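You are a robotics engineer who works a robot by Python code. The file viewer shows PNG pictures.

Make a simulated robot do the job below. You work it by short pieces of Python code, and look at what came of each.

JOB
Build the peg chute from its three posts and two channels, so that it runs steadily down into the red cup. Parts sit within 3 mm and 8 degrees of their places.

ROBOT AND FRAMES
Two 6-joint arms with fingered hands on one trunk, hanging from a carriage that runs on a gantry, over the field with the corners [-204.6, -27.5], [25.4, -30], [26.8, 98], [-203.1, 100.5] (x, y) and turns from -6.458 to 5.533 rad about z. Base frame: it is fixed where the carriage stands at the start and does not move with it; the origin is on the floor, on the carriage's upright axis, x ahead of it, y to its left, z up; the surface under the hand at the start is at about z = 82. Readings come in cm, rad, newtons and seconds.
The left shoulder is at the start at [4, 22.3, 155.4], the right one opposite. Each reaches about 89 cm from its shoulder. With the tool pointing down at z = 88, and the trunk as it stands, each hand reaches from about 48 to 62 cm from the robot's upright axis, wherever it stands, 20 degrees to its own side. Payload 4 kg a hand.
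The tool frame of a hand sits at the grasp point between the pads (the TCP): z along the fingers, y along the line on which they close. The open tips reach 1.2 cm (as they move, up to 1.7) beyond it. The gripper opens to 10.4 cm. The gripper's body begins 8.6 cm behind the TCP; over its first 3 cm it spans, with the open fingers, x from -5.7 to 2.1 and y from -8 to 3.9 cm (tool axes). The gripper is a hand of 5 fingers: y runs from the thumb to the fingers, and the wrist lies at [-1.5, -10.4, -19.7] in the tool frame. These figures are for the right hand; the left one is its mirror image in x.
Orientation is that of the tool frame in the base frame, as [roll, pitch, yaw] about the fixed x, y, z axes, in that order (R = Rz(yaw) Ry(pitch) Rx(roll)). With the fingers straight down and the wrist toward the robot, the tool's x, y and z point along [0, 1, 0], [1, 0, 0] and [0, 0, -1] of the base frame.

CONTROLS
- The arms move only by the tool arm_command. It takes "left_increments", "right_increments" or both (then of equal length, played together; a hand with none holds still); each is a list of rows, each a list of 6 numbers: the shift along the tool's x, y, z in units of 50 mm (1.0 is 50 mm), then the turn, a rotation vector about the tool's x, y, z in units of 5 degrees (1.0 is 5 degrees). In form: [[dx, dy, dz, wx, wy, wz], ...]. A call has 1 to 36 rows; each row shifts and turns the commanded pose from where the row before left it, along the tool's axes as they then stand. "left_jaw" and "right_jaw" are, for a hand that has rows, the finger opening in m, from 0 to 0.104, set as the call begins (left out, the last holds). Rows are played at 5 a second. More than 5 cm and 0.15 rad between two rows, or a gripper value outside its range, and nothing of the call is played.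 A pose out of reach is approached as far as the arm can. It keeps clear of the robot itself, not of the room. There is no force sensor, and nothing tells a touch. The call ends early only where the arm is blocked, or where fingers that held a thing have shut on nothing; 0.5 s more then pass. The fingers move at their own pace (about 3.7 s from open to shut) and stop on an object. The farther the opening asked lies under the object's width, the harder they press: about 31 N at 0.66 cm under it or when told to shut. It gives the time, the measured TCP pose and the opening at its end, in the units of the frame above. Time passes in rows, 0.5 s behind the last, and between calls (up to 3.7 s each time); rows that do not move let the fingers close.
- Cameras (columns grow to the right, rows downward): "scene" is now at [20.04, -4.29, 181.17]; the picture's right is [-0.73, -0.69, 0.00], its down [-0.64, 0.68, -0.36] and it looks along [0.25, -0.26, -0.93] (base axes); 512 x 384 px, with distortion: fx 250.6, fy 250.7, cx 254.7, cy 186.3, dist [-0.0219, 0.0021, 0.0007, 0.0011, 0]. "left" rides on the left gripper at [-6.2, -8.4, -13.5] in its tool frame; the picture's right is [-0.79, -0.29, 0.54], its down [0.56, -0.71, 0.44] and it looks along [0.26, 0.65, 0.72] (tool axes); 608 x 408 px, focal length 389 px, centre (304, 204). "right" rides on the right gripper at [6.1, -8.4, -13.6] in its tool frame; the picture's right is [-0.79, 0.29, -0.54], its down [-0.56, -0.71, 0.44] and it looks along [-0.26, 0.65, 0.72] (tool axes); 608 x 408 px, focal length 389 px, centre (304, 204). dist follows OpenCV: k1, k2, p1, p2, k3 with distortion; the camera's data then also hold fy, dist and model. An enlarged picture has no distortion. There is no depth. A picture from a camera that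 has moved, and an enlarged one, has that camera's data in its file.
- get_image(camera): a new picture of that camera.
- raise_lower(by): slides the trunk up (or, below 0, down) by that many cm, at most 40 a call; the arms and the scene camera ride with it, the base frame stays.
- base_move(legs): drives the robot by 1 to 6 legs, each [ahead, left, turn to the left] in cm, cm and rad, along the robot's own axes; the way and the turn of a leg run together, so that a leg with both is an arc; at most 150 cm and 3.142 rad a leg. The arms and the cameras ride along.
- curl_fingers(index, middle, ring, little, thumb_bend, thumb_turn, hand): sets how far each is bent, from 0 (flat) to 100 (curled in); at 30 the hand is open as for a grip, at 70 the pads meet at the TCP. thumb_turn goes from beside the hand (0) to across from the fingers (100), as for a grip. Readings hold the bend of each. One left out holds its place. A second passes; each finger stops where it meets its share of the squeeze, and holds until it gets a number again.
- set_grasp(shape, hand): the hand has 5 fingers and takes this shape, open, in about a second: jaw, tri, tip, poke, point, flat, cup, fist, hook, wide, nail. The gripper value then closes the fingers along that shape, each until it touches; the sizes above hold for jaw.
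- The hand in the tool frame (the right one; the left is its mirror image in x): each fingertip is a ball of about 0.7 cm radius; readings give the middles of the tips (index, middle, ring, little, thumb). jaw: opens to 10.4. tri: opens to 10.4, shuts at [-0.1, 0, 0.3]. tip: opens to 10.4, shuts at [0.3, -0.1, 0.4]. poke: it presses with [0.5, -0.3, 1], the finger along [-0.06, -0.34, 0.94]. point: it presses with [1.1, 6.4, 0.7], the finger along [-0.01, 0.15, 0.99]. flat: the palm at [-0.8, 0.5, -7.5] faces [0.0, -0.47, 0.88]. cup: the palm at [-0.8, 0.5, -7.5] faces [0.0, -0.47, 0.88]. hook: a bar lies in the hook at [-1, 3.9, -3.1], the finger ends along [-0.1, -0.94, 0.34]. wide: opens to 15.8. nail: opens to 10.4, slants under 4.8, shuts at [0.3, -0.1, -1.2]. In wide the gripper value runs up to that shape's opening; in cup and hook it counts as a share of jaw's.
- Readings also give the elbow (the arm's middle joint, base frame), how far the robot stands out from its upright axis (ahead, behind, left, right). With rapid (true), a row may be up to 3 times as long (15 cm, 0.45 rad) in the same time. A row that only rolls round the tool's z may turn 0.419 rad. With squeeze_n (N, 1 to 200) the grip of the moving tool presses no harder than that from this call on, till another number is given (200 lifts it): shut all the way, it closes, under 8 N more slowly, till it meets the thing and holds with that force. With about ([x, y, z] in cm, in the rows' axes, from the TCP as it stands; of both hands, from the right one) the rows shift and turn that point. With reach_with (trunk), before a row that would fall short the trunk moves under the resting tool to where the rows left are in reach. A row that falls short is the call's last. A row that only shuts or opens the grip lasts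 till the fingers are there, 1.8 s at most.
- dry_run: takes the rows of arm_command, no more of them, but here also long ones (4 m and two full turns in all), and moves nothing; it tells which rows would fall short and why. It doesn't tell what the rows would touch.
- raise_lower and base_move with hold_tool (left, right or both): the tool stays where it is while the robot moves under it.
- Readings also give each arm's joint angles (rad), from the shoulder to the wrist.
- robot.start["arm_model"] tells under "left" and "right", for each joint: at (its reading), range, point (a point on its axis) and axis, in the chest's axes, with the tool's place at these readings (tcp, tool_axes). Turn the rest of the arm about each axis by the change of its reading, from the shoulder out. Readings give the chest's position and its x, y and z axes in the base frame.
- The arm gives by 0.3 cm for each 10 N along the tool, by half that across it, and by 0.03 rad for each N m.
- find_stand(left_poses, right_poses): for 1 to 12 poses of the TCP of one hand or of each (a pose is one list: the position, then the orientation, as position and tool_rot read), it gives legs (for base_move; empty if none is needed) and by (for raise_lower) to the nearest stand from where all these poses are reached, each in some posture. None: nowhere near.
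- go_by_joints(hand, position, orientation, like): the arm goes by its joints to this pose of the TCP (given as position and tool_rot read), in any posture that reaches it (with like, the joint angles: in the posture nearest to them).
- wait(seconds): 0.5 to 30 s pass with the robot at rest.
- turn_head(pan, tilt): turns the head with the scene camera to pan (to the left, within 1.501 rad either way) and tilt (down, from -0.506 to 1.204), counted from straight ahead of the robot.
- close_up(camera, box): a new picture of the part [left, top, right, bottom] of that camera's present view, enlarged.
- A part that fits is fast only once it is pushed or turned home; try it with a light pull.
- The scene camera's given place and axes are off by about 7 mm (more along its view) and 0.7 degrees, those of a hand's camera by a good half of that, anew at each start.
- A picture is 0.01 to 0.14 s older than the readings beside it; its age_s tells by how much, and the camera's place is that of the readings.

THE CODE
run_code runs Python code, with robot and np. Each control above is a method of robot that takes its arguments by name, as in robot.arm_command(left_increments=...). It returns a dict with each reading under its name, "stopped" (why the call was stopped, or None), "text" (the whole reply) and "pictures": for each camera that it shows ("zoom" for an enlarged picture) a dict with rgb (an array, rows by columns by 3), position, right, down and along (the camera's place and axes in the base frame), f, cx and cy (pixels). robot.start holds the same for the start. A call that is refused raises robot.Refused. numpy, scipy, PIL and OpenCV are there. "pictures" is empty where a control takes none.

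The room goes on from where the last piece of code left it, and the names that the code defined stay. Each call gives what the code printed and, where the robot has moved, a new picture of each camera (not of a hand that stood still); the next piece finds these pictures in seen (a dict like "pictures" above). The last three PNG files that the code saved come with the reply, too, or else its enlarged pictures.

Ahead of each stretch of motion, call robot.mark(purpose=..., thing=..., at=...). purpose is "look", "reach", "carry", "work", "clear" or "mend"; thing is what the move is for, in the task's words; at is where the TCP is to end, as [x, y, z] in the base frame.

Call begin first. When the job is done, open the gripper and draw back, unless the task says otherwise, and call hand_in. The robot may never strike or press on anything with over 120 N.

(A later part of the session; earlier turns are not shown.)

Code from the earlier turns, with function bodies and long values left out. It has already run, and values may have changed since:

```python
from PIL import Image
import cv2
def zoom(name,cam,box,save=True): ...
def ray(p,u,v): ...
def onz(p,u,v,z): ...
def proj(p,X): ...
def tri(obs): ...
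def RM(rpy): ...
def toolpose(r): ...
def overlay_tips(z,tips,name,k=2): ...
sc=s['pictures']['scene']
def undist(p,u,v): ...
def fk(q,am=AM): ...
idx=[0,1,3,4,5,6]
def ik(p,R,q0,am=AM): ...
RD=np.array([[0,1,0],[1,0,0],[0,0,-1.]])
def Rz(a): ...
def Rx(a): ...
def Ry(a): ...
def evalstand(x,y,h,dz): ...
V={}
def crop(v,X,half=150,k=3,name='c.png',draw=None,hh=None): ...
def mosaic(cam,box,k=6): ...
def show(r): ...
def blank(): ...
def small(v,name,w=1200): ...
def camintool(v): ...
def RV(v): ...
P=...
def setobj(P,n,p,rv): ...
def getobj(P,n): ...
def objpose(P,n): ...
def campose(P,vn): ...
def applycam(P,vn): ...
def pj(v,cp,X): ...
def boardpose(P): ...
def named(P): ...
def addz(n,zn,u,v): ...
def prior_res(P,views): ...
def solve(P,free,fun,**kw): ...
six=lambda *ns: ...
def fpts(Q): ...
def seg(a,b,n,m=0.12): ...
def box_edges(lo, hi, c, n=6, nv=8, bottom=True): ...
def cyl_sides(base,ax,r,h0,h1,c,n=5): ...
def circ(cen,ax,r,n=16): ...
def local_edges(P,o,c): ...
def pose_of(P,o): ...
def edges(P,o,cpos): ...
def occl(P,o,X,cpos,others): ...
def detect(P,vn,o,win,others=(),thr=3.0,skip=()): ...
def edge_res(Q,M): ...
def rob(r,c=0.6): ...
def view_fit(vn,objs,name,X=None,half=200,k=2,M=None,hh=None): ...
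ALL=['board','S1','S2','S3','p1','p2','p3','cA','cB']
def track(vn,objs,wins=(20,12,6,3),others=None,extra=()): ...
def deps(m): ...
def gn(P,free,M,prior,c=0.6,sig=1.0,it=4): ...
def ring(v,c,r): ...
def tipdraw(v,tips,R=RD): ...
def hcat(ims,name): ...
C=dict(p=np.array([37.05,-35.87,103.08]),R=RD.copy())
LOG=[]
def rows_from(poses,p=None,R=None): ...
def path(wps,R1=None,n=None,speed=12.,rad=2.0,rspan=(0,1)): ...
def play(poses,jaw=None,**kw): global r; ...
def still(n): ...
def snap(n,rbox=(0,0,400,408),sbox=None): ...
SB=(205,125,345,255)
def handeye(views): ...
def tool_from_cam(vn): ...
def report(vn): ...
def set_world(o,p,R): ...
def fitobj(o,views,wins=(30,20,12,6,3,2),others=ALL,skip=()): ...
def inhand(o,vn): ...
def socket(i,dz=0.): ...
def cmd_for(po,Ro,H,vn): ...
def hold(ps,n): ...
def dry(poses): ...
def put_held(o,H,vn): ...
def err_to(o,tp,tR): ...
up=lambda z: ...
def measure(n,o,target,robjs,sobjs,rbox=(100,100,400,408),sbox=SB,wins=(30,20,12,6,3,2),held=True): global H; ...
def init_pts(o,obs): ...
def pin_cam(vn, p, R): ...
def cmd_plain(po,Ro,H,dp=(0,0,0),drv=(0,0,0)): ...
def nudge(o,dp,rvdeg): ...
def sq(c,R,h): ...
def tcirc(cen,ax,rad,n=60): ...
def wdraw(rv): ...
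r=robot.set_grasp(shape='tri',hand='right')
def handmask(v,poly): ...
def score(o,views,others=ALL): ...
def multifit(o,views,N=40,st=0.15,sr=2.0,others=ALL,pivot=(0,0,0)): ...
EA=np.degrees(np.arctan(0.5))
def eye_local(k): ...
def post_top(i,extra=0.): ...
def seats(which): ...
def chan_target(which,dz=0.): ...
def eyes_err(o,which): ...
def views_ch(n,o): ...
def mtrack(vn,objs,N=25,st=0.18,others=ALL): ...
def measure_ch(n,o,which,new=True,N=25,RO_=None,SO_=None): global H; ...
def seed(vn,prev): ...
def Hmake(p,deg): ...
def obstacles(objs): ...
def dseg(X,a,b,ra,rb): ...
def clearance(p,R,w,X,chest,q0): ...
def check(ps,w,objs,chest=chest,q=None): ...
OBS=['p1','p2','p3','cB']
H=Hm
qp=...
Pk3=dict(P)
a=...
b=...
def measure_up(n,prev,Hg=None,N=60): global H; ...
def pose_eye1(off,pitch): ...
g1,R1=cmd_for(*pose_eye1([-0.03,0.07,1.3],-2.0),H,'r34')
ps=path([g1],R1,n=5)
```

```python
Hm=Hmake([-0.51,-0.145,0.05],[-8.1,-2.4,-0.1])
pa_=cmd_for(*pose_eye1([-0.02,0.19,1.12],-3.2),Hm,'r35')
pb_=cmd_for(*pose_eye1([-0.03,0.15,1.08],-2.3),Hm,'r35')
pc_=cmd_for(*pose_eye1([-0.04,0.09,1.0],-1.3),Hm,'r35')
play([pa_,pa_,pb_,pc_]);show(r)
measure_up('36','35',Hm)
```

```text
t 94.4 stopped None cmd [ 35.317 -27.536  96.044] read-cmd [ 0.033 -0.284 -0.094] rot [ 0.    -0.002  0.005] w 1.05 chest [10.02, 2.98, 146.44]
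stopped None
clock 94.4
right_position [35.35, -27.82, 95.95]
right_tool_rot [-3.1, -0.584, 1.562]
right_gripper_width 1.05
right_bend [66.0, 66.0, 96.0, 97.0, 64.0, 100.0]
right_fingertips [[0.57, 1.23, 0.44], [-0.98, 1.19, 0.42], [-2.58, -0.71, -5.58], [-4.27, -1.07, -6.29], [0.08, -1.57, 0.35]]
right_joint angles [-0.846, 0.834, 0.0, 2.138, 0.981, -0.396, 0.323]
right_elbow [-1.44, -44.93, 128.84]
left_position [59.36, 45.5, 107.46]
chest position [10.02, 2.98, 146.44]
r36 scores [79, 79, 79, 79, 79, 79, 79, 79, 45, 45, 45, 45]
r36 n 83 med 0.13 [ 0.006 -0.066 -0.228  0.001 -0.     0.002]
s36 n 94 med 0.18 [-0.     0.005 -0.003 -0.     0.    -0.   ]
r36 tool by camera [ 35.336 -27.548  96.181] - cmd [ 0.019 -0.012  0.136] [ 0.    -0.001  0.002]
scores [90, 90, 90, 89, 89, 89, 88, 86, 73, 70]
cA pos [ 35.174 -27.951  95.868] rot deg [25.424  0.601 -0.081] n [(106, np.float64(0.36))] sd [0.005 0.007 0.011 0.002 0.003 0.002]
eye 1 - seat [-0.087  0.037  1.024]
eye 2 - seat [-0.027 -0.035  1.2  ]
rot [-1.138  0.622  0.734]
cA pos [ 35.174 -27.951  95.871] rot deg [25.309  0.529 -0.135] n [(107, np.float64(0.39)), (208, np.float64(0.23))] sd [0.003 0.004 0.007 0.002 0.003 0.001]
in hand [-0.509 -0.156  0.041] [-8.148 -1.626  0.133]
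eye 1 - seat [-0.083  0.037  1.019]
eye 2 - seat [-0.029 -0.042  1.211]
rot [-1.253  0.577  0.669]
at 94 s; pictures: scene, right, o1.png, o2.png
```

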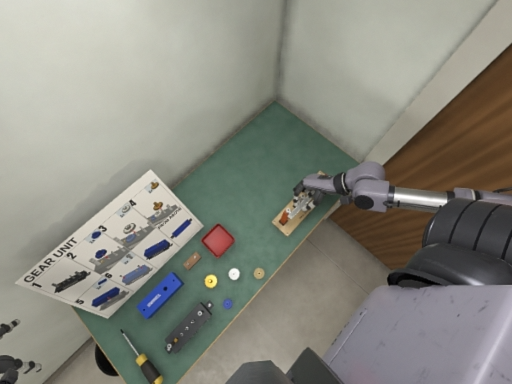

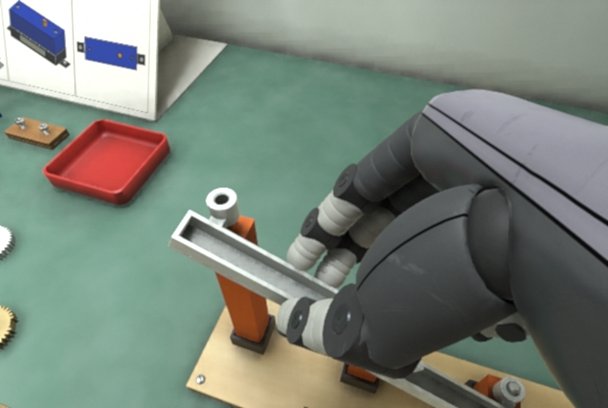

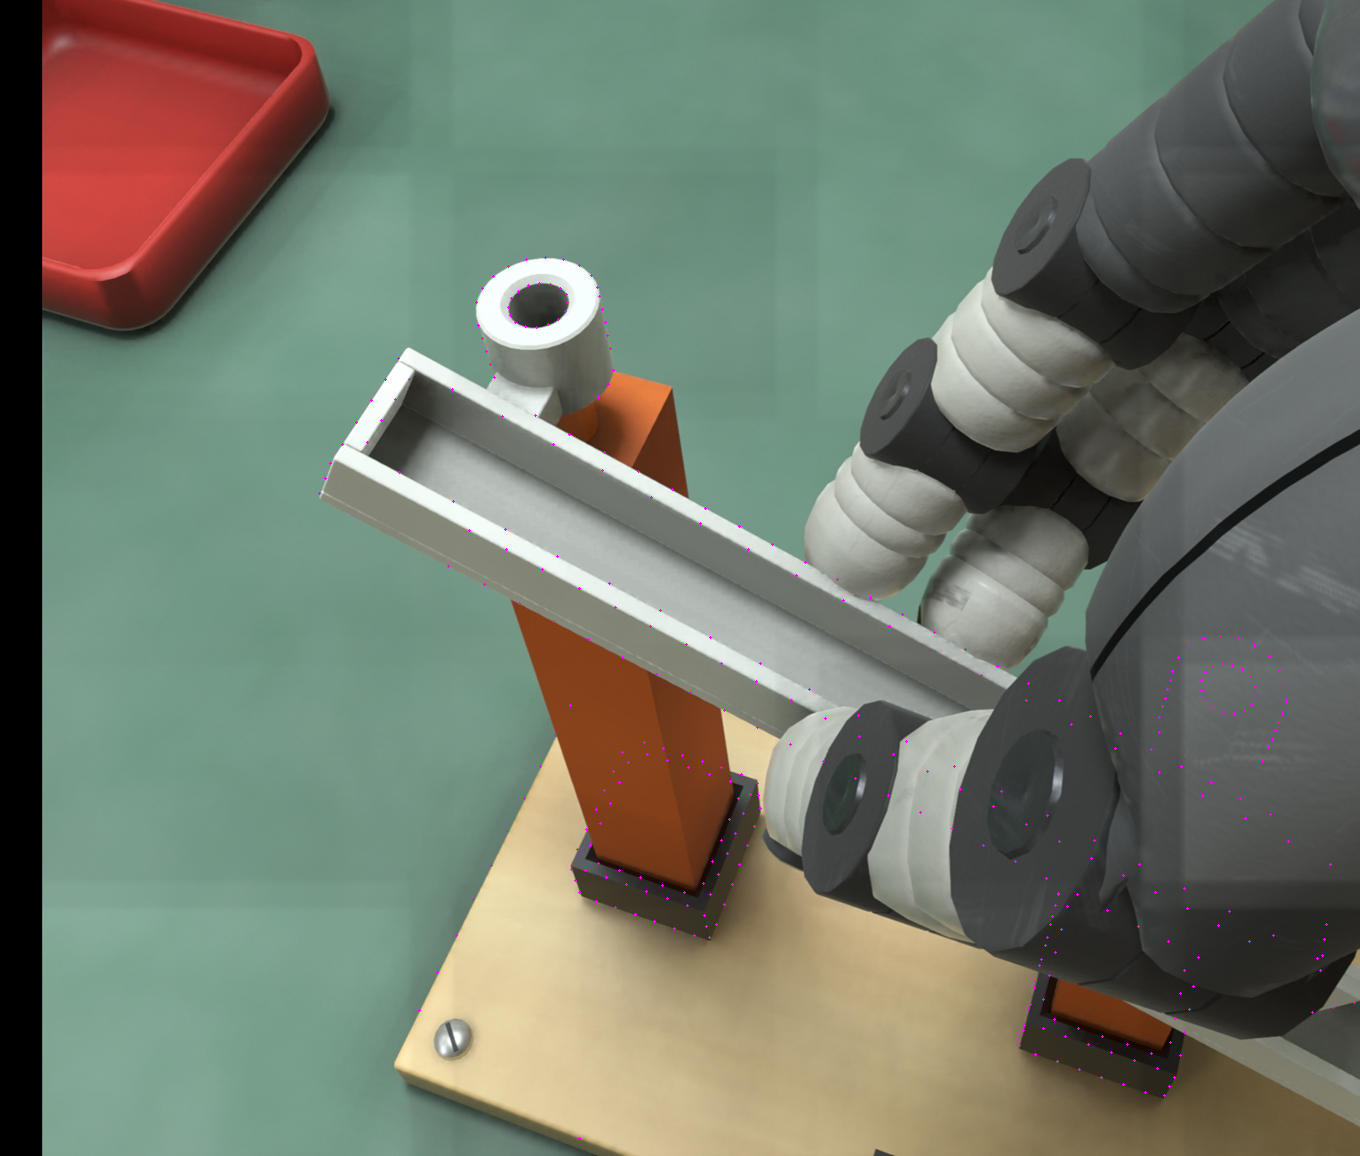

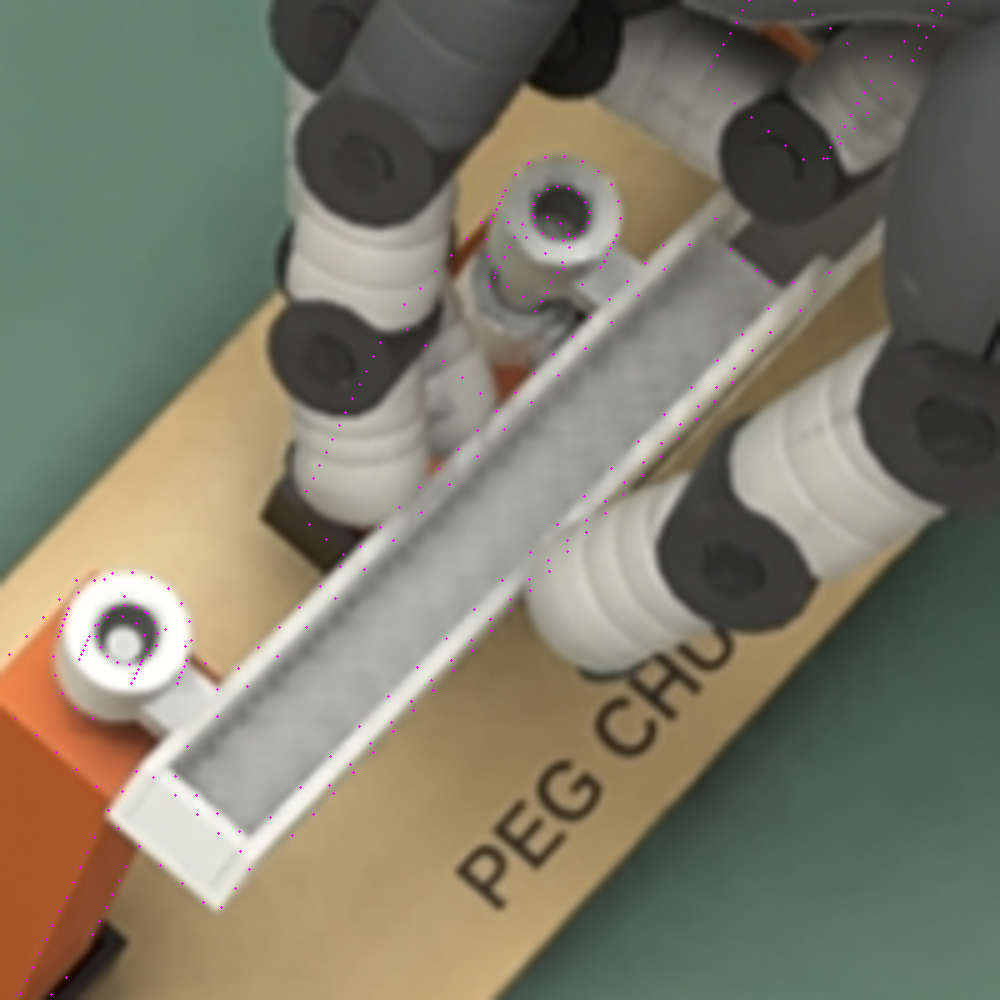

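```python
g,Rg=cmd_for(*chan_target('up',0),H,'r36');g=g+[-0.04,0,0]
robot.mark(purpose='carry',thing='upper channel',at=g.tolist())
ps=[(g+up(z),Rg) for z in(0.95,0.75,0.5,0.25,0.05,-0.1,-0.18)]
check(ps[-1:],1.2,OBS);play(ps);show(r)
measure_up('37','36')
```

```text
[ 35.324 -27.532  94.73 ] [-0.82  0.78  2.1   1.07 -0.4   0.22] 0.00 fing 1.3 elbow y -44
t 96.0 stopped None cmd [ 35.324 -27.532  94.73 ] read-cmd [ 0.006 -0.028  0.07 ] rot [-0.005  0.002 -0.001] w 1.05 chest [10.02, 2.98, 146.44]
stopped None
clock 96.0
right_position [35.33, -27.56, 94.8]
right_tool_rot [-3.107, -0.6, 1.548]
right_gripper_width 1.05
right_bend [66.0, 66.0, 96.0, 97.0, 64.0, 100.0]
right_fingertips [[0.57, 1.23, 0.44], [-0.98, 1.19, 0.42], [-2.58, -0.71, -5.58], [-4.27, -1.07, -6.29], [0.08, -1.57, 0.35]]
right_joint angles [-0.815, 0.785, 0.0, 2.098, 1.056, -0.407, 0.227]
right_elbow [-1.49, -43.53, 127.37]
left_position [59.35, 45.49, 107.45]
chest position [10.02, 2.98, 146.44]
r37 scores [69, 69, 69, 69, 69, 69, 69, 69, 42, 42, 42, 41]
r37 n 71 med 0.14 [-0.006 -0.235 -0.272  0.002 -0.001  0.001]
s37 n 96 med 0.19 [-0.     0.003 -0.003 -0.     0.    -0.   ]
r37 tool by camera [ 35.381 -27.468  94.931] - cmd [0.058 0.064 0.201] [-0.003  0.001 -0.003]
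scores [79, 79, 79, 79, 79, 78, 78, 75, 71, 70]
cA pos [ 35.202 -27.869  94.65 ] rot deg [26.836 -2.622 -1.292] n [(99, np.float64(0.34))] sd [0.006 0.007 0.011 0.002 0.003 0.002]
eye 1 - seat [ 0.015  0.024 -0.001]
eye 2 - seat [ 0.001  0.053 -0.029]
rot [ 0.293 -1.95  -1.081]
cA pos [ 35.213 -27.856  94.632] rot deg [26.676 -2.869 -1.436] n [(100, np.float64(0.45)), (209, np.float64(0.25))] sd [0.004 0.005 0.008 0.002 0.003 0.001]
in hand [-0.493 -0.159  0.03 ] [-7.811 -4.009  0.418]
eye 1 - seat [ 0.035  0.035 -0.025]
eye 2 - seat [ 0.007  0.054 -0.032]
rot [ 0.139 -2.124 -1.267]
at 96 s; pictures: scene, right, o1.png, o2.png
```

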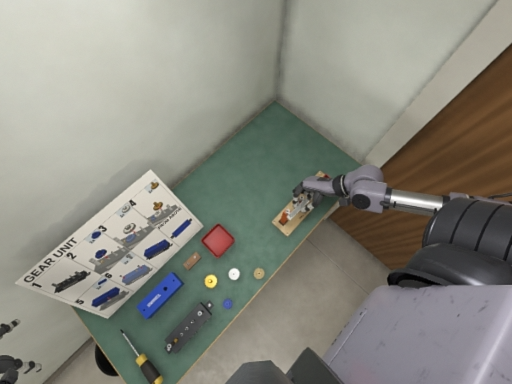

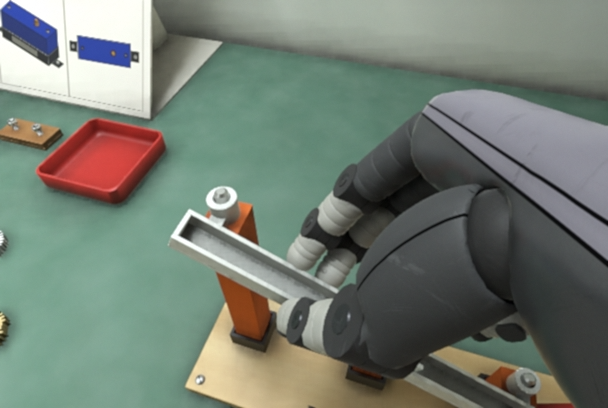

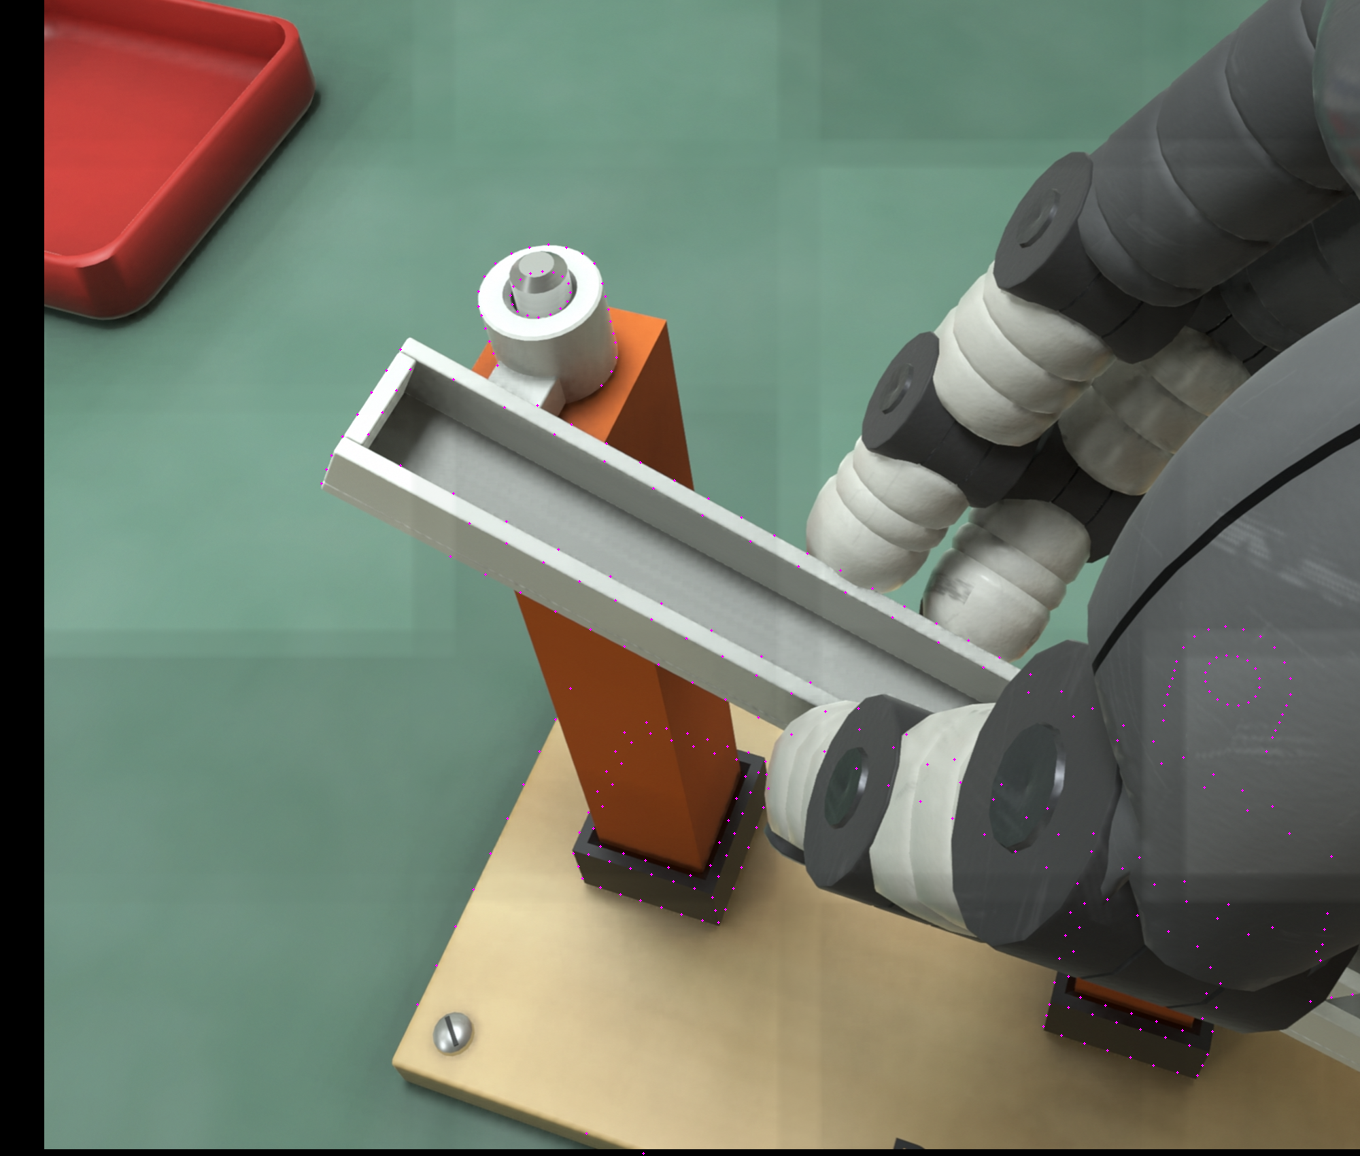

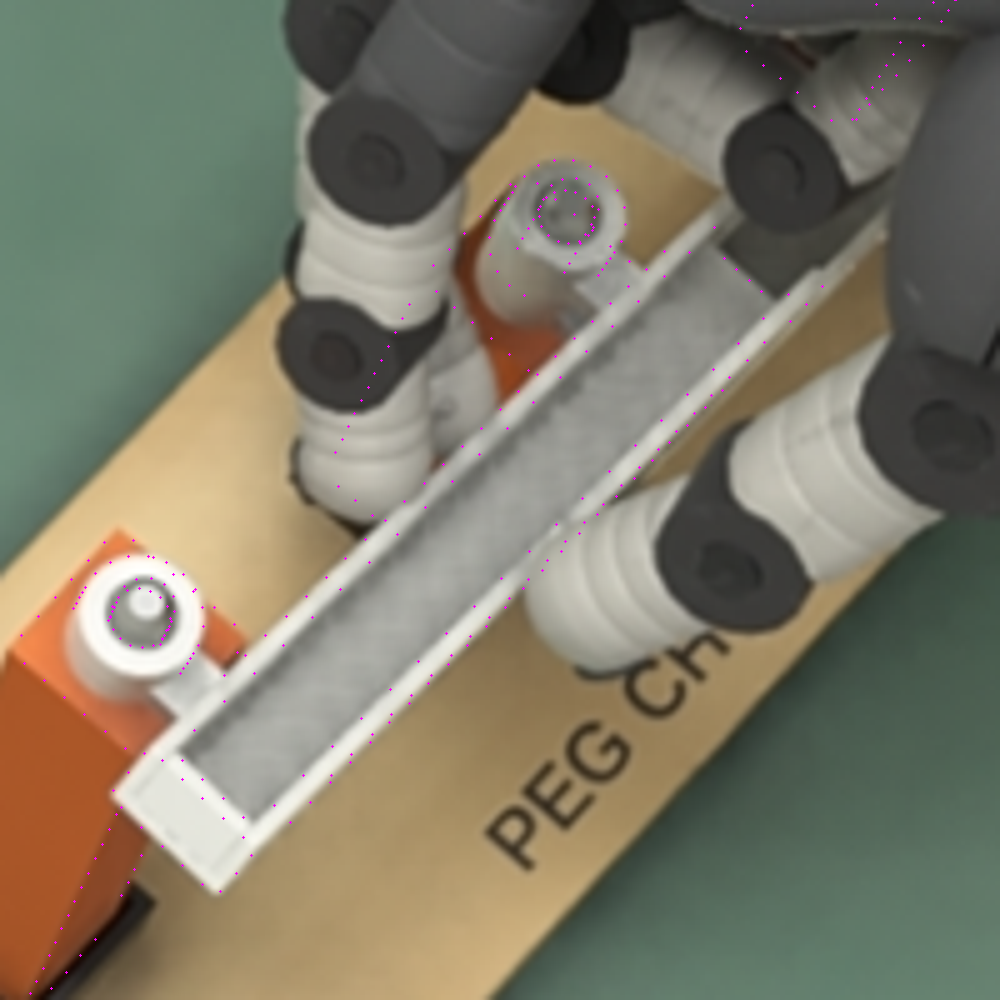

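```python
end=np.array([38,-37,105.5])
robot.mark(purpose='clear',thing='upper channel',at=end.tolist())
ps=path([C['p']+[0,-1.2,5.5],end],RD,n=13,rad=3,rspan=(0.4,1))
check(ps,6,OBS+['cA']);d_=dry(ps);print(d_)
if d_.startswith('every'):
    play(still(4),jaw=0.04)
    assert r['right_gripper_width']>3
    play(ps,jaw=0.104);show(r)
    snap('38',(0,150,400,408),SB);small(V['r38'],'o1.png');crop(V['s38'],[36,-33,88],230,2.2,'o2.png')
```

```text
[ 35.324 -27.58   94.95 ] [-0.82  0.79  2.1   1.06 -0.4   0.23] 0.00 curled 1.8 elbow y -44
[ 35.324 -27.721  95.595] [-0.84  0.82  2.12  1.04 -0.38  0.27] 0.00 thumb 2.2 elbow y -45
[ 35.324 -27.947  96.63 ] [-0.88  0.87  2.14  0.99 -0.33  0.35] 0.00 thumb 2.7 elbow y -46
[ 35.336 -28.274  97.985] [-0.93  0.95  2.17  0.91 -0.27  0.48] 0.00 fing 3.5 elbow y -47
[ 35.459 -28.931  99.489] [-1.    1.05  2.18  0.73 -0.17  0.72] 0.00 fing 4.7 elbow y -49
[ 35.758 -30.03  100.888] [-1.08  1.14  2.09  0.14 -0.01  1.34] 0.00 fing 6.0 elbow y -51
[ 36.21  -31.469 101.975] [-1.07  1.18  2.03 -0.21  0.    1.69] 1.25 fing 7.3 elbow y -51
[ 36.686 -32.941 102.913] [-1.07  1.23  2.05 -0.32 -0.11  1.79] 2.46 fing 8.8 elbow y -52
[ 37.121 -34.284 103.769] [-1.08  1.26  2.13 -0.29 -0.33  1.69] 3.26 thumb 10.2 elbow y -52
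[ 37.488 -35.418 104.492] [-1.05  1.23  2.24 -0.18 -0.56  1.48] 3.44 thumb 11.1 elbow y -52
[ 37.767 -36.28  105.041] [-1.02  1.2   2.3  -0.14 -0.72  1.35] 3.21 thumb 11.9 elbow y -51
[ 37.941 -36.817 105.384] [-1.01  1.18  2.33 -0.13 -0.8   1.28] 2.92 thumb 12.4 elbow y -51
[ 38.  -37.  105.5] [-1.    1.18  2.34 -0.13 -0.82  1.26] 2.80 thumb 12.6 elbow y -51
right hand would fall short: row 7, 8, 9, 10, 11, 12 (row 7: the arm can't take that pose from this posture; short by 1.6 cm and 0.052 rad; the last pose is in reach with the trunk moved by 5.0 cm; with reach_with the robot looks for a place from which the rows are in reach)
at 96 s; pictures: scene
```

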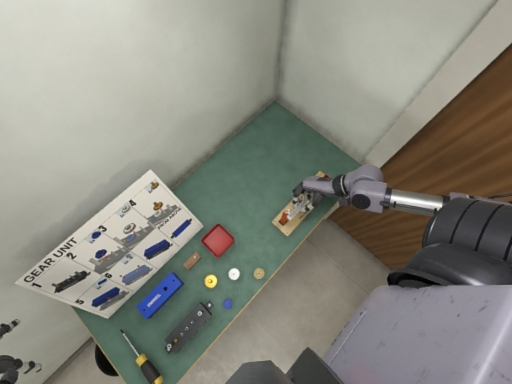

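```python
end=np.array([37,-32,105.0])
robot.mark(purpose='clear',thing='upper channel',at=end.tolist())
ps=path([C['p']+[0,-0.8,5.5],end],RD,n=12,rad=3,rspan=(0.15,0.85))
check(ps,6,OBS+['cA']);d_=dry(ps);print(d_)
if d_.startswith('every'):
    play(still(4),jaw=0.04)
    assert r['right_gripper_width']>3
    play(ps,jaw=0.104);show(r)
    snap('38',(0,150,400,408),SB);small(V['r38'],'o1.png');crop(V['s38'],[36,-33,88],230,2.2,'o2.png')
```

```text
[ 35.324 -27.561  94.927] [-0.82  0.79  2.1   1.06 -0.4   0.23] 0.00 curled 1.7 elbow y -44
[ 35.324 -27.644  95.502] [-0.84  0.82  2.12  1.04 -0.38  0.27] 0.00 thumb 2.2 elbow y -44
[ 35.324 -27.778  96.417] [-0.87  0.83  2.15  0.91 -0.37  0.38] 0.00 thumb 2.5 elbow y -45
[ 35.327 -27.956  97.609] [-0.9   0.84  2.2   0.69 -0.39  0.55] 0.00 fing 3.0 elbow y -45
[ 35.396 -28.278  98.973] [-0.93  0.84  2.25  0.45 -0.45  0.72] 0.00 fing 4.0 elbow y -45
[ 35.577 -28.801 100.372] [-0.95  0.85  2.31  0.26 -0.55  0.82] 0.00 fing 5.0 elbow y -45
[ 35.865 -29.503 101.672] [-0.95  0.83  2.36  0.14 -0.67  0.85] 0.00 fing 6.3 elbow y -45
[ 36.219 -30.291 102.778] [-0.92  0.81  2.4   0.08 -0.78  0.82] 0.00 fing 7.6 elbow y -44
[ 36.542 -30.999 103.698] [-0.91  0.81  2.43  0.04 -0.86  0.8 ] 0.00 fing 8.8 elbow y -44
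[ 36.791 -31.542 104.405] [-0.93  0.87  2.44 -0.   -0.87  0.87] 0.00 fing 9.7 elbow y -46
[ 36.947 -31.884 104.849] [-1.    1.02  2.43 -0.08 -0.82  1.08] 0.00 fing 10.3 elbow y -49
[ 37. -32. 105.] [-1.05  1.12  2.41 -0.16 -0.8   1.23] 0.06 fing 10.5 elbow y -50
every row is in reach
t 98.1 stopped None cmd [ 35.324 -27.532  94.73 ] read-cmd [-0.014 -0.008  0.03 ] rot [-0.005  0.002 -0.001] w 3.73 chest [10.02, 2.99, 146.44]
t 101.0 stopped None cmd [ 37. -32. 105.] read-cmd [ 0.12 -0.03  0.02] rot [-0.001  0.001 -0.002] w 9.74 chest [10.01, 2.99, 146.45]
stopped None
clock 101.0
right_position [37.12, -32.03, 105.02]
right_tool_rot [-3.141, 0.001, 1.569]
right_gripper_width 9.74
right_bend [30.0, 30.0, 95.0, 96.0, 35.0, 97.0]
right_fingertips [[1.07, 5.81, 0.32], [-1.08, 5.87, 0.41], [-2.66, -0.67, -5.49], [-4.2, -0.92, -6.2], [-0.08, -5.81, 0.05]]
right_joint angles [-1.042, 1.115, 0.0, 2.412, -0.147, -0.796, 1.216]
right_elbow [2.67, -50.15, 135.99]
left_position [59.34, 45.52, 107.43]
chest position [10.01, 2.99, 146.45]
at 113 s; pictures: scene, right, o1.png, o2.png
```

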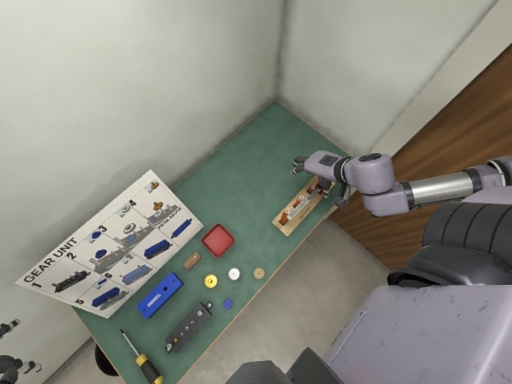

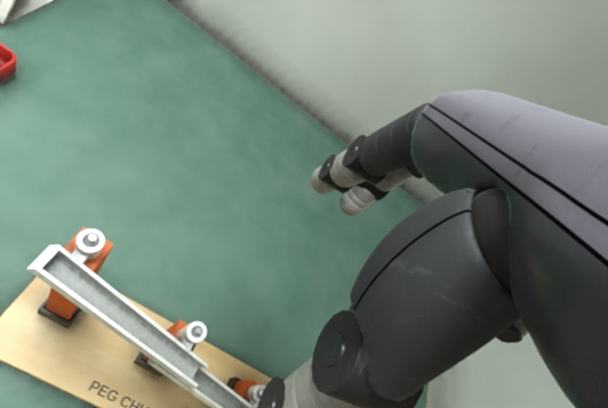

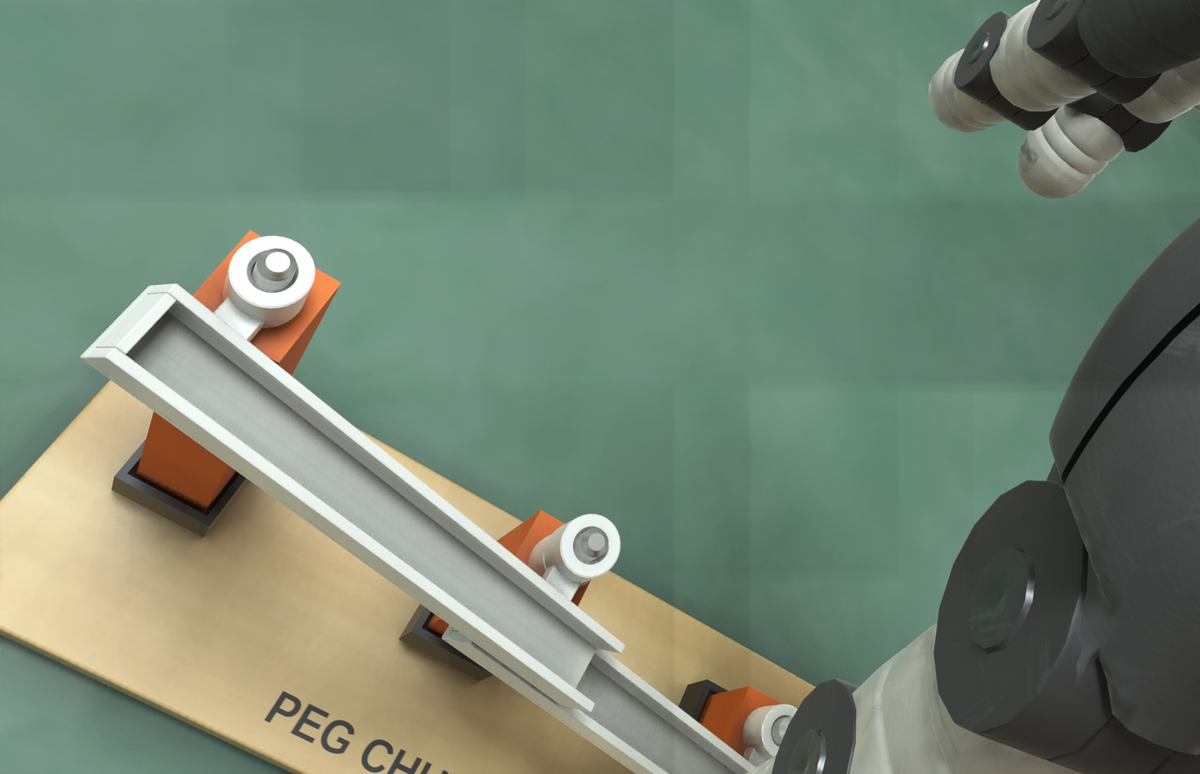

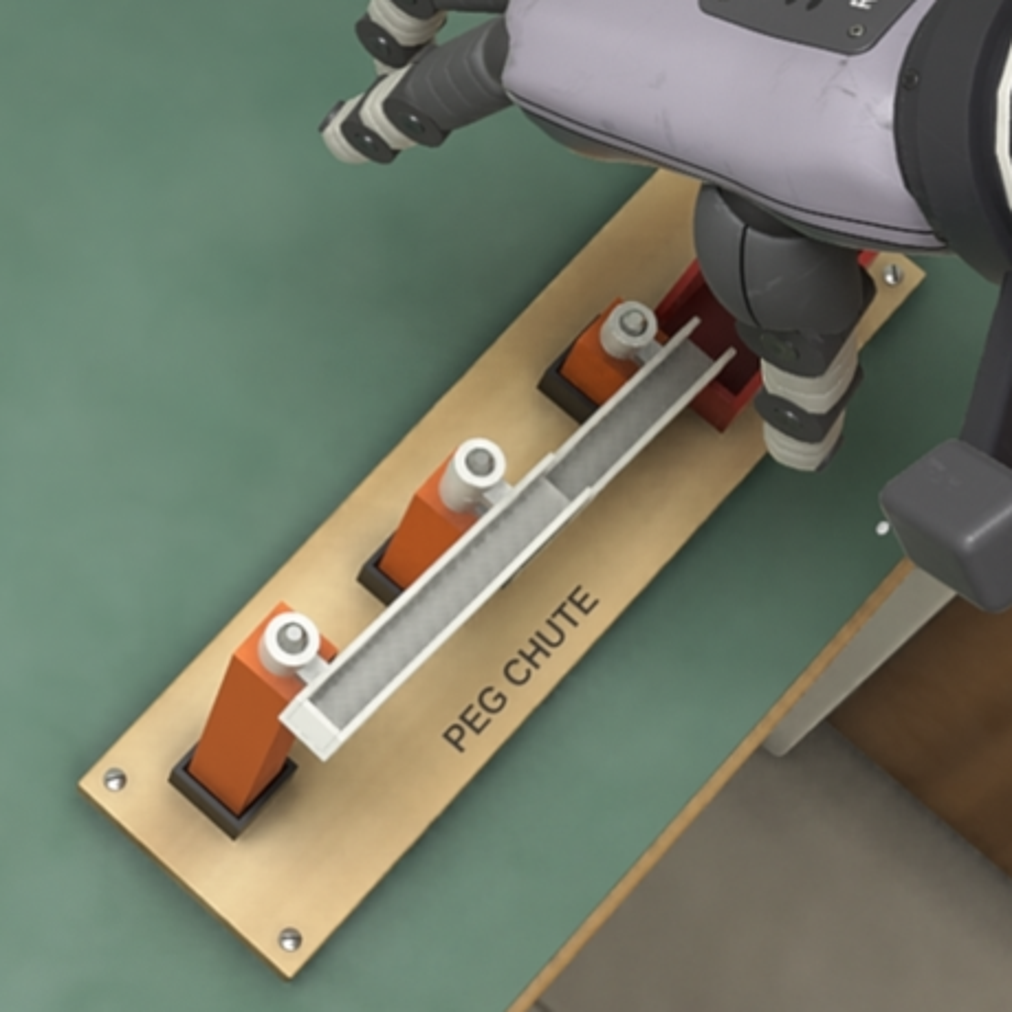

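```python
snap('39',(0,205,290,408),(260,170,345,240))
handmask(V['r39'],[(250,408),(268,374),(285,376),(312,355),(315,320),(400,300),(400,408)])
mtrack('r39',['board','S1','S2','S3']);track('s39',['board','S1','S2','S3'],(3,2),others=ALL);report('r39')
for i in(1,2,3):
    multifit(f'p{i}',['r39','s39'],N=6,st=0.03,sr=0.4);err_to(f'p{i}',*socket(i,0.093))
_,Rb=boardpose(P)
for o,(i,ex_) in(('cA',(1,0)),('cB',(2,0))):
    multifit(o,['r39','s39'],N=12,st=0.05,sr=1)
    Rn=Rb@Rx(EA);err_to(o,socket(i,0.093+P[f'h{i}'])[0]-Rn@eye_local(1),Rn);eyes_err(o,'up' if o=='cA' else 'lo')
view_fit('r39',ALL,'o1.png',half=850,k=0.8,hh=600,X=[36,-28,91])
now=robot.get_image(camera='scene')['pictures']['scene']
def rect(p):
    xs,ys=np.meshgrid(np.linspace(78,24,432),np.linspace(48,-66,912),indexing='ij')
    X=np.stack([xs,ys,np.full_like(xs,82.7)],-1).reshape(-1,3)-p['position']
    Y=X@np.array([p['right'],p['down'],p['along']]).T
    K=np.array([[p['f'],0,p['cx']],[0,p['fy'],p['cy']],[0,0,1]])
    uv=cv2.projectPoints(Y,np.zeros(3),np.zeros(3),K,p['dist'])[0].reshape(432,912,2).astype(np.float32)
    return cv2.remap(p['rgb'],uv[...,0],uv[...,1],cv2.INTER_CUBIC)
Image.fromarray(np.vstack([rect(sc),rect(now)])).save('o2.png')
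```

```text
r39 scores [86, 85, 85, 85, 85, 84, 58, 53, 52, 47, 46, 44]
r39 n 89 med 0.13 [-0.001 -0.035 -0.134 -0.    -0.001 -0.   ]
s39 n 142 med 0.15 [-0.002  0.01   0.    -0.    -0.     0.   ]
r39 tool by camera [ 37.079 -31.996 104.876] - cmd [ 0.079  0.004 -0.124] [ 0.     0.001 -0.002]
scores [96, 96, 96, 96, 96, 24]
p1 pos [ 37.017 -23.401  83.351] rot deg [0.052 0.037 0.075] n [(52, np.float64(0.2)), (71, np.float64(0.1))] sd [0.015 0.007 0.024 0.001 0.002 0.003]
offset [ 0.003 -0.003  0.017] rot deg [0.052 0.036 0.868]
scores [50, 50, 50, 50, 50, 47]
p2 pos [ 36.881 -31.372  83.327] rot deg [ 0.126  0.19  -0.392] n [(28, np.float64(0.23)), (42, np.float64(0.22))] sd [0.027 0.018 0.052 0.002 0.003 0.007]
offset [-0.022  0.017 -0.007] rot deg [0.126 0.189 0.401]
scores [35, 35, 35, 34, 34, 34]
p3 pos [ 36.882 -39.439  83.441] rot deg [-1.375 -1.508 -0.033] n [(14, np.float64(0.17)), (40, np.float64(0.27))] sd [0.064 0.084 0.08  0.019 0.015 0.014]
offset [ 0.09  -0.06   0.107] rot deg [-1.385 -1.499  0.76 ]
scores [322, 322, 322, 322, 322, 322, 322, 322, 322, 240]
cA pos [ 35.213 -27.873  94.656] rot deg [26.607 -3.226 -1.58 ] n [(204, np.float64(0.28)), (213, np.float64(0.19))] sd [0.003 0.002 0.01  0.001 0.002 0.001]
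offset [ 0.008  0.047 -0.079] rot deg [ 0.076 -2.405 -1.354]
eye 1 - seat [ 0.037  0.016 -0.014]
eye 2 - seat [0.02  0.014 0.029]
rot [ 0.075 -2.405 -1.322]
scores [164, 164, 163, 163, 163, 161, 161, 157, 149, 141]
cB pos [ 35.095 -35.879  89.512] rot deg [26.715 -2.73  -1.135] n [(82, np.float64(0.17)), (153, np.float64(0.23))] sd [0.006 0.01  0.028 0.002 0.004 0.001]
offset [0.    0.031 0.006] rot deg [ 0.166 -2.125 -0.843]
eye 1 - seat [ 0.005 -0.001  0.093]
eye 2 - seat [ 0.048 -0.014 -0.045]
rot [ 0.165 -2.125 -0.758]
at 123 s; pictures: o1.png, o2.png
```

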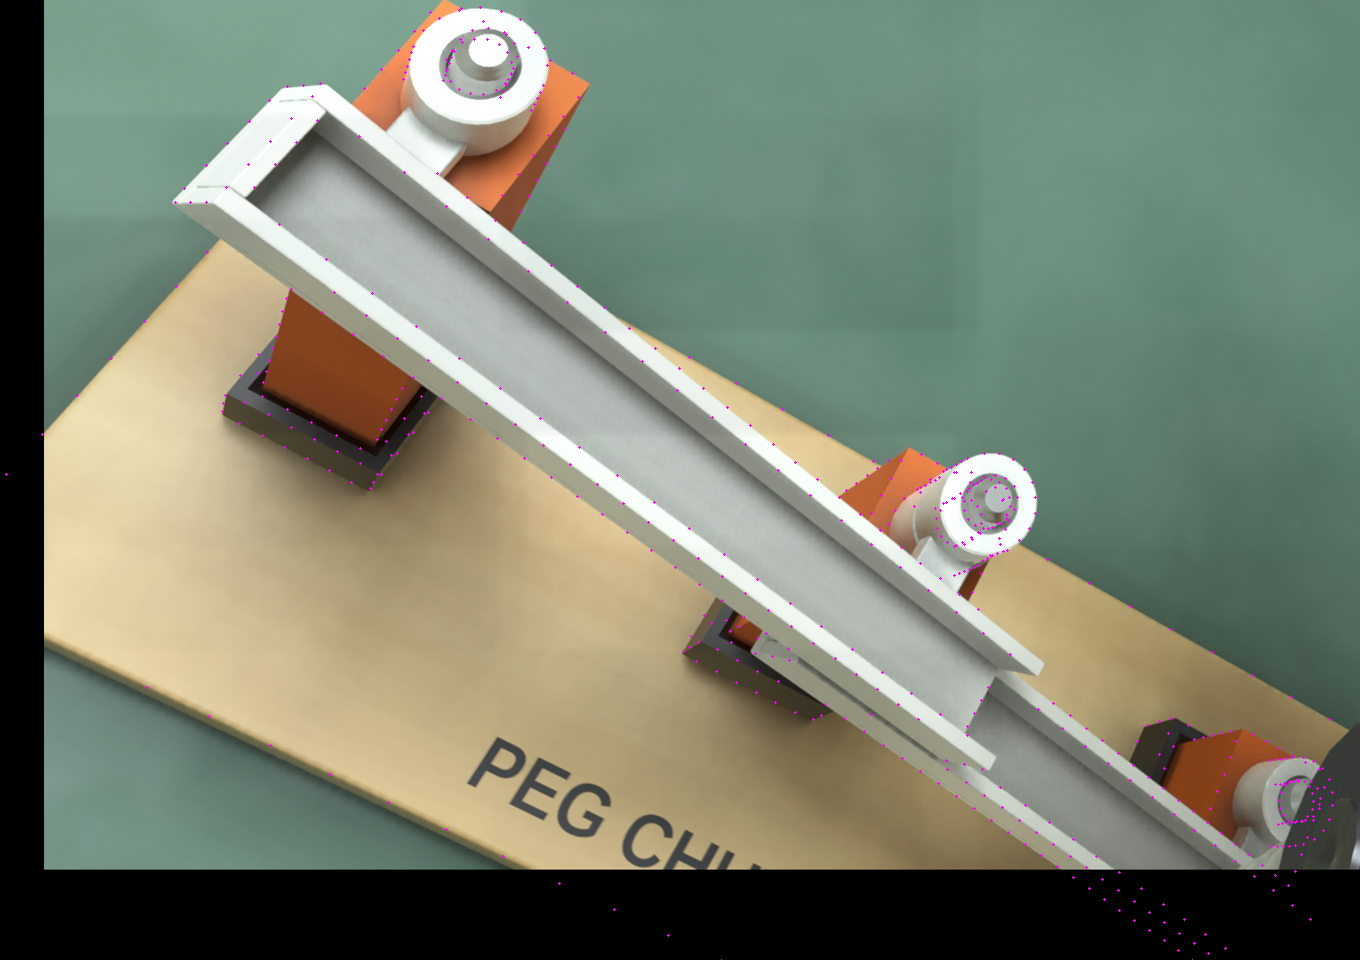

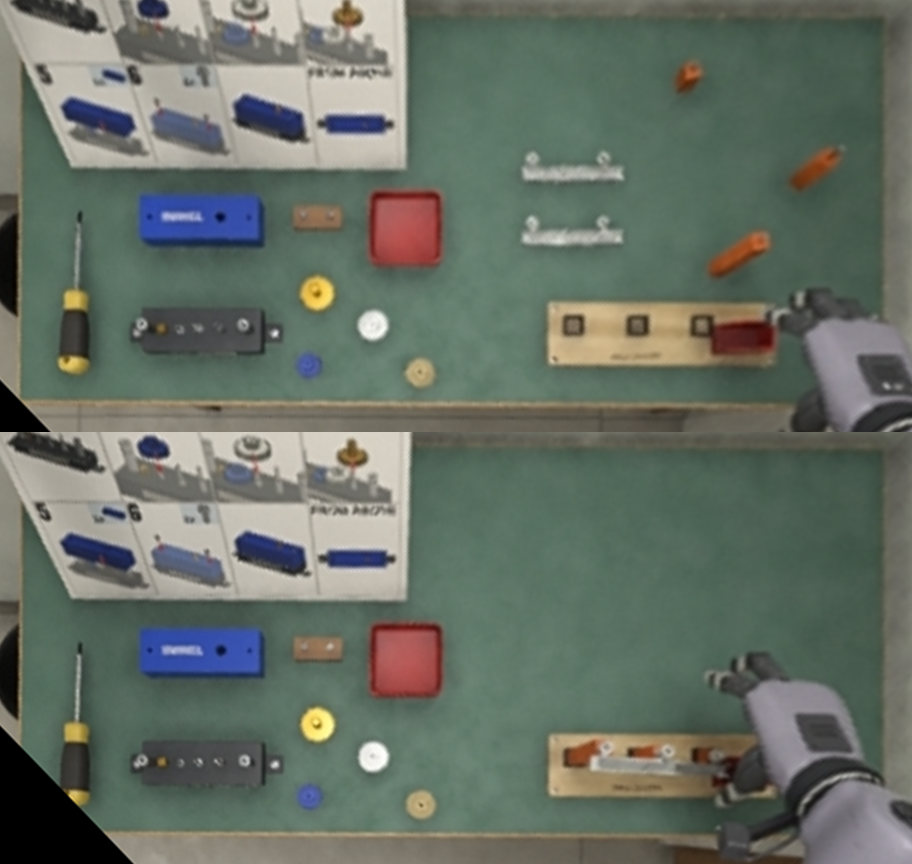

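```python
Pf=dict(P)
handmask(V['r38'],[(250,408),(268,374),(285,376),(312,355),(315,320),(400,300),(400,408)])
pin_cam('r38',*tool_from_cam('r39'));track('r38',['board','S1','S2','S3'],(6,3,2),others=ALL);track('s38',['board','S1','S2','S3'],(3,2),others=ALL)
for o in('p1','p2','cA','cB'):
    fitobj(o,['r38','s38'],(4,3,2));err_to(o,*objpose(Pf,o))
P.update({k:Pf[k] for k in six('p1','p2','cA','cB')})
X=post_top(2,1.0)
a,_=crop(V['r38'],X,230,1.5,None);b,_=crop(V['r39'],X,230,1.5,None);hcat([a,b],'o1.png')
```

```text
r38 n 88 med 0.15 [ 0.005 -0.03  -0.13   0.    -0.001 -0.   ]
s38 n 142 med 0.14 [ 0.003  0.007 -0.    -0.     0.     0.   ]
p1 pos [ 37.016 -23.402  83.352] rot deg [0.049 0.031 0.106] n [(50, np.float64(0.19)), (71, np.float64(0.09))] sd [0.015 0.007 0.024 0.001 0.002 0.003]
offset [-0.002 -0.001  0.   ] rot deg [-0.003 -0.005  0.031]
p2 pos [ 36.888 -31.38   83.371] rot deg [ 0.002  0.05  -0.552] n [(29, np.float64(0.18)), (39, np.float64(0.2))] sd [0.026 0.017 0.052 0.002 0.003 0.007]
offset [ 0.007 -0.008  0.044] rot deg [-0.124 -0.14  -0.159]
cA pos [ 35.211 -27.873  94.653] rot deg [26.586 -3.271 -1.583] n [(200, np.float64(0.27)), (209, np.float64(0.17))] sd [0.003 0.002 0.011 0.001 0.002 0.001]
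offset [-0.002 -0.    -0.003] rot deg [-0.021 -0.042 -0.013]
cB pos [ 35.103 -35.89   89.466] rot deg [26.606 -2.799 -1.159] n [(77, np.float64(0.18)), (140, np.float64(0.26))] sd [0.007 0.01  0.03  0.002 0.004 0.001]
offset [ 0.008 -0.01  -0.046] rot deg [-0.108 -0.056 -0.039]
at 123 s; pictures: o1.png
```

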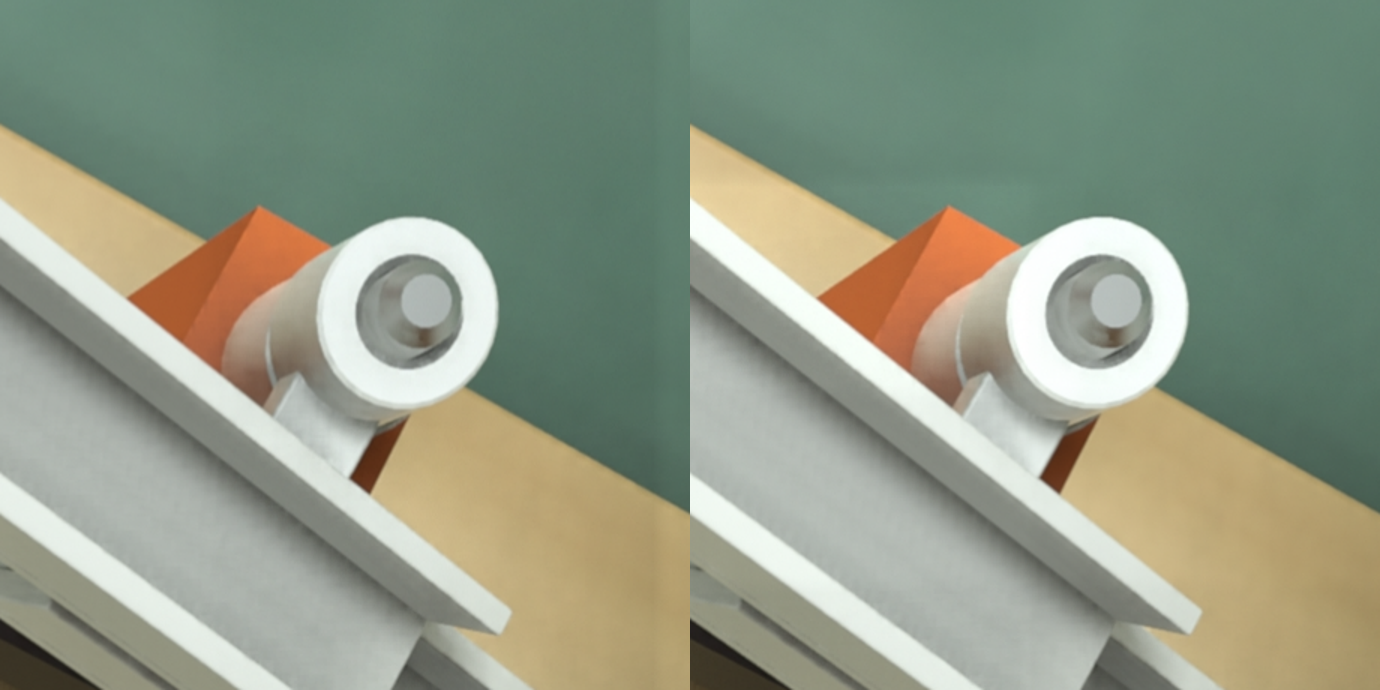

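Request:
hand_in()

```text
Handed in.
```

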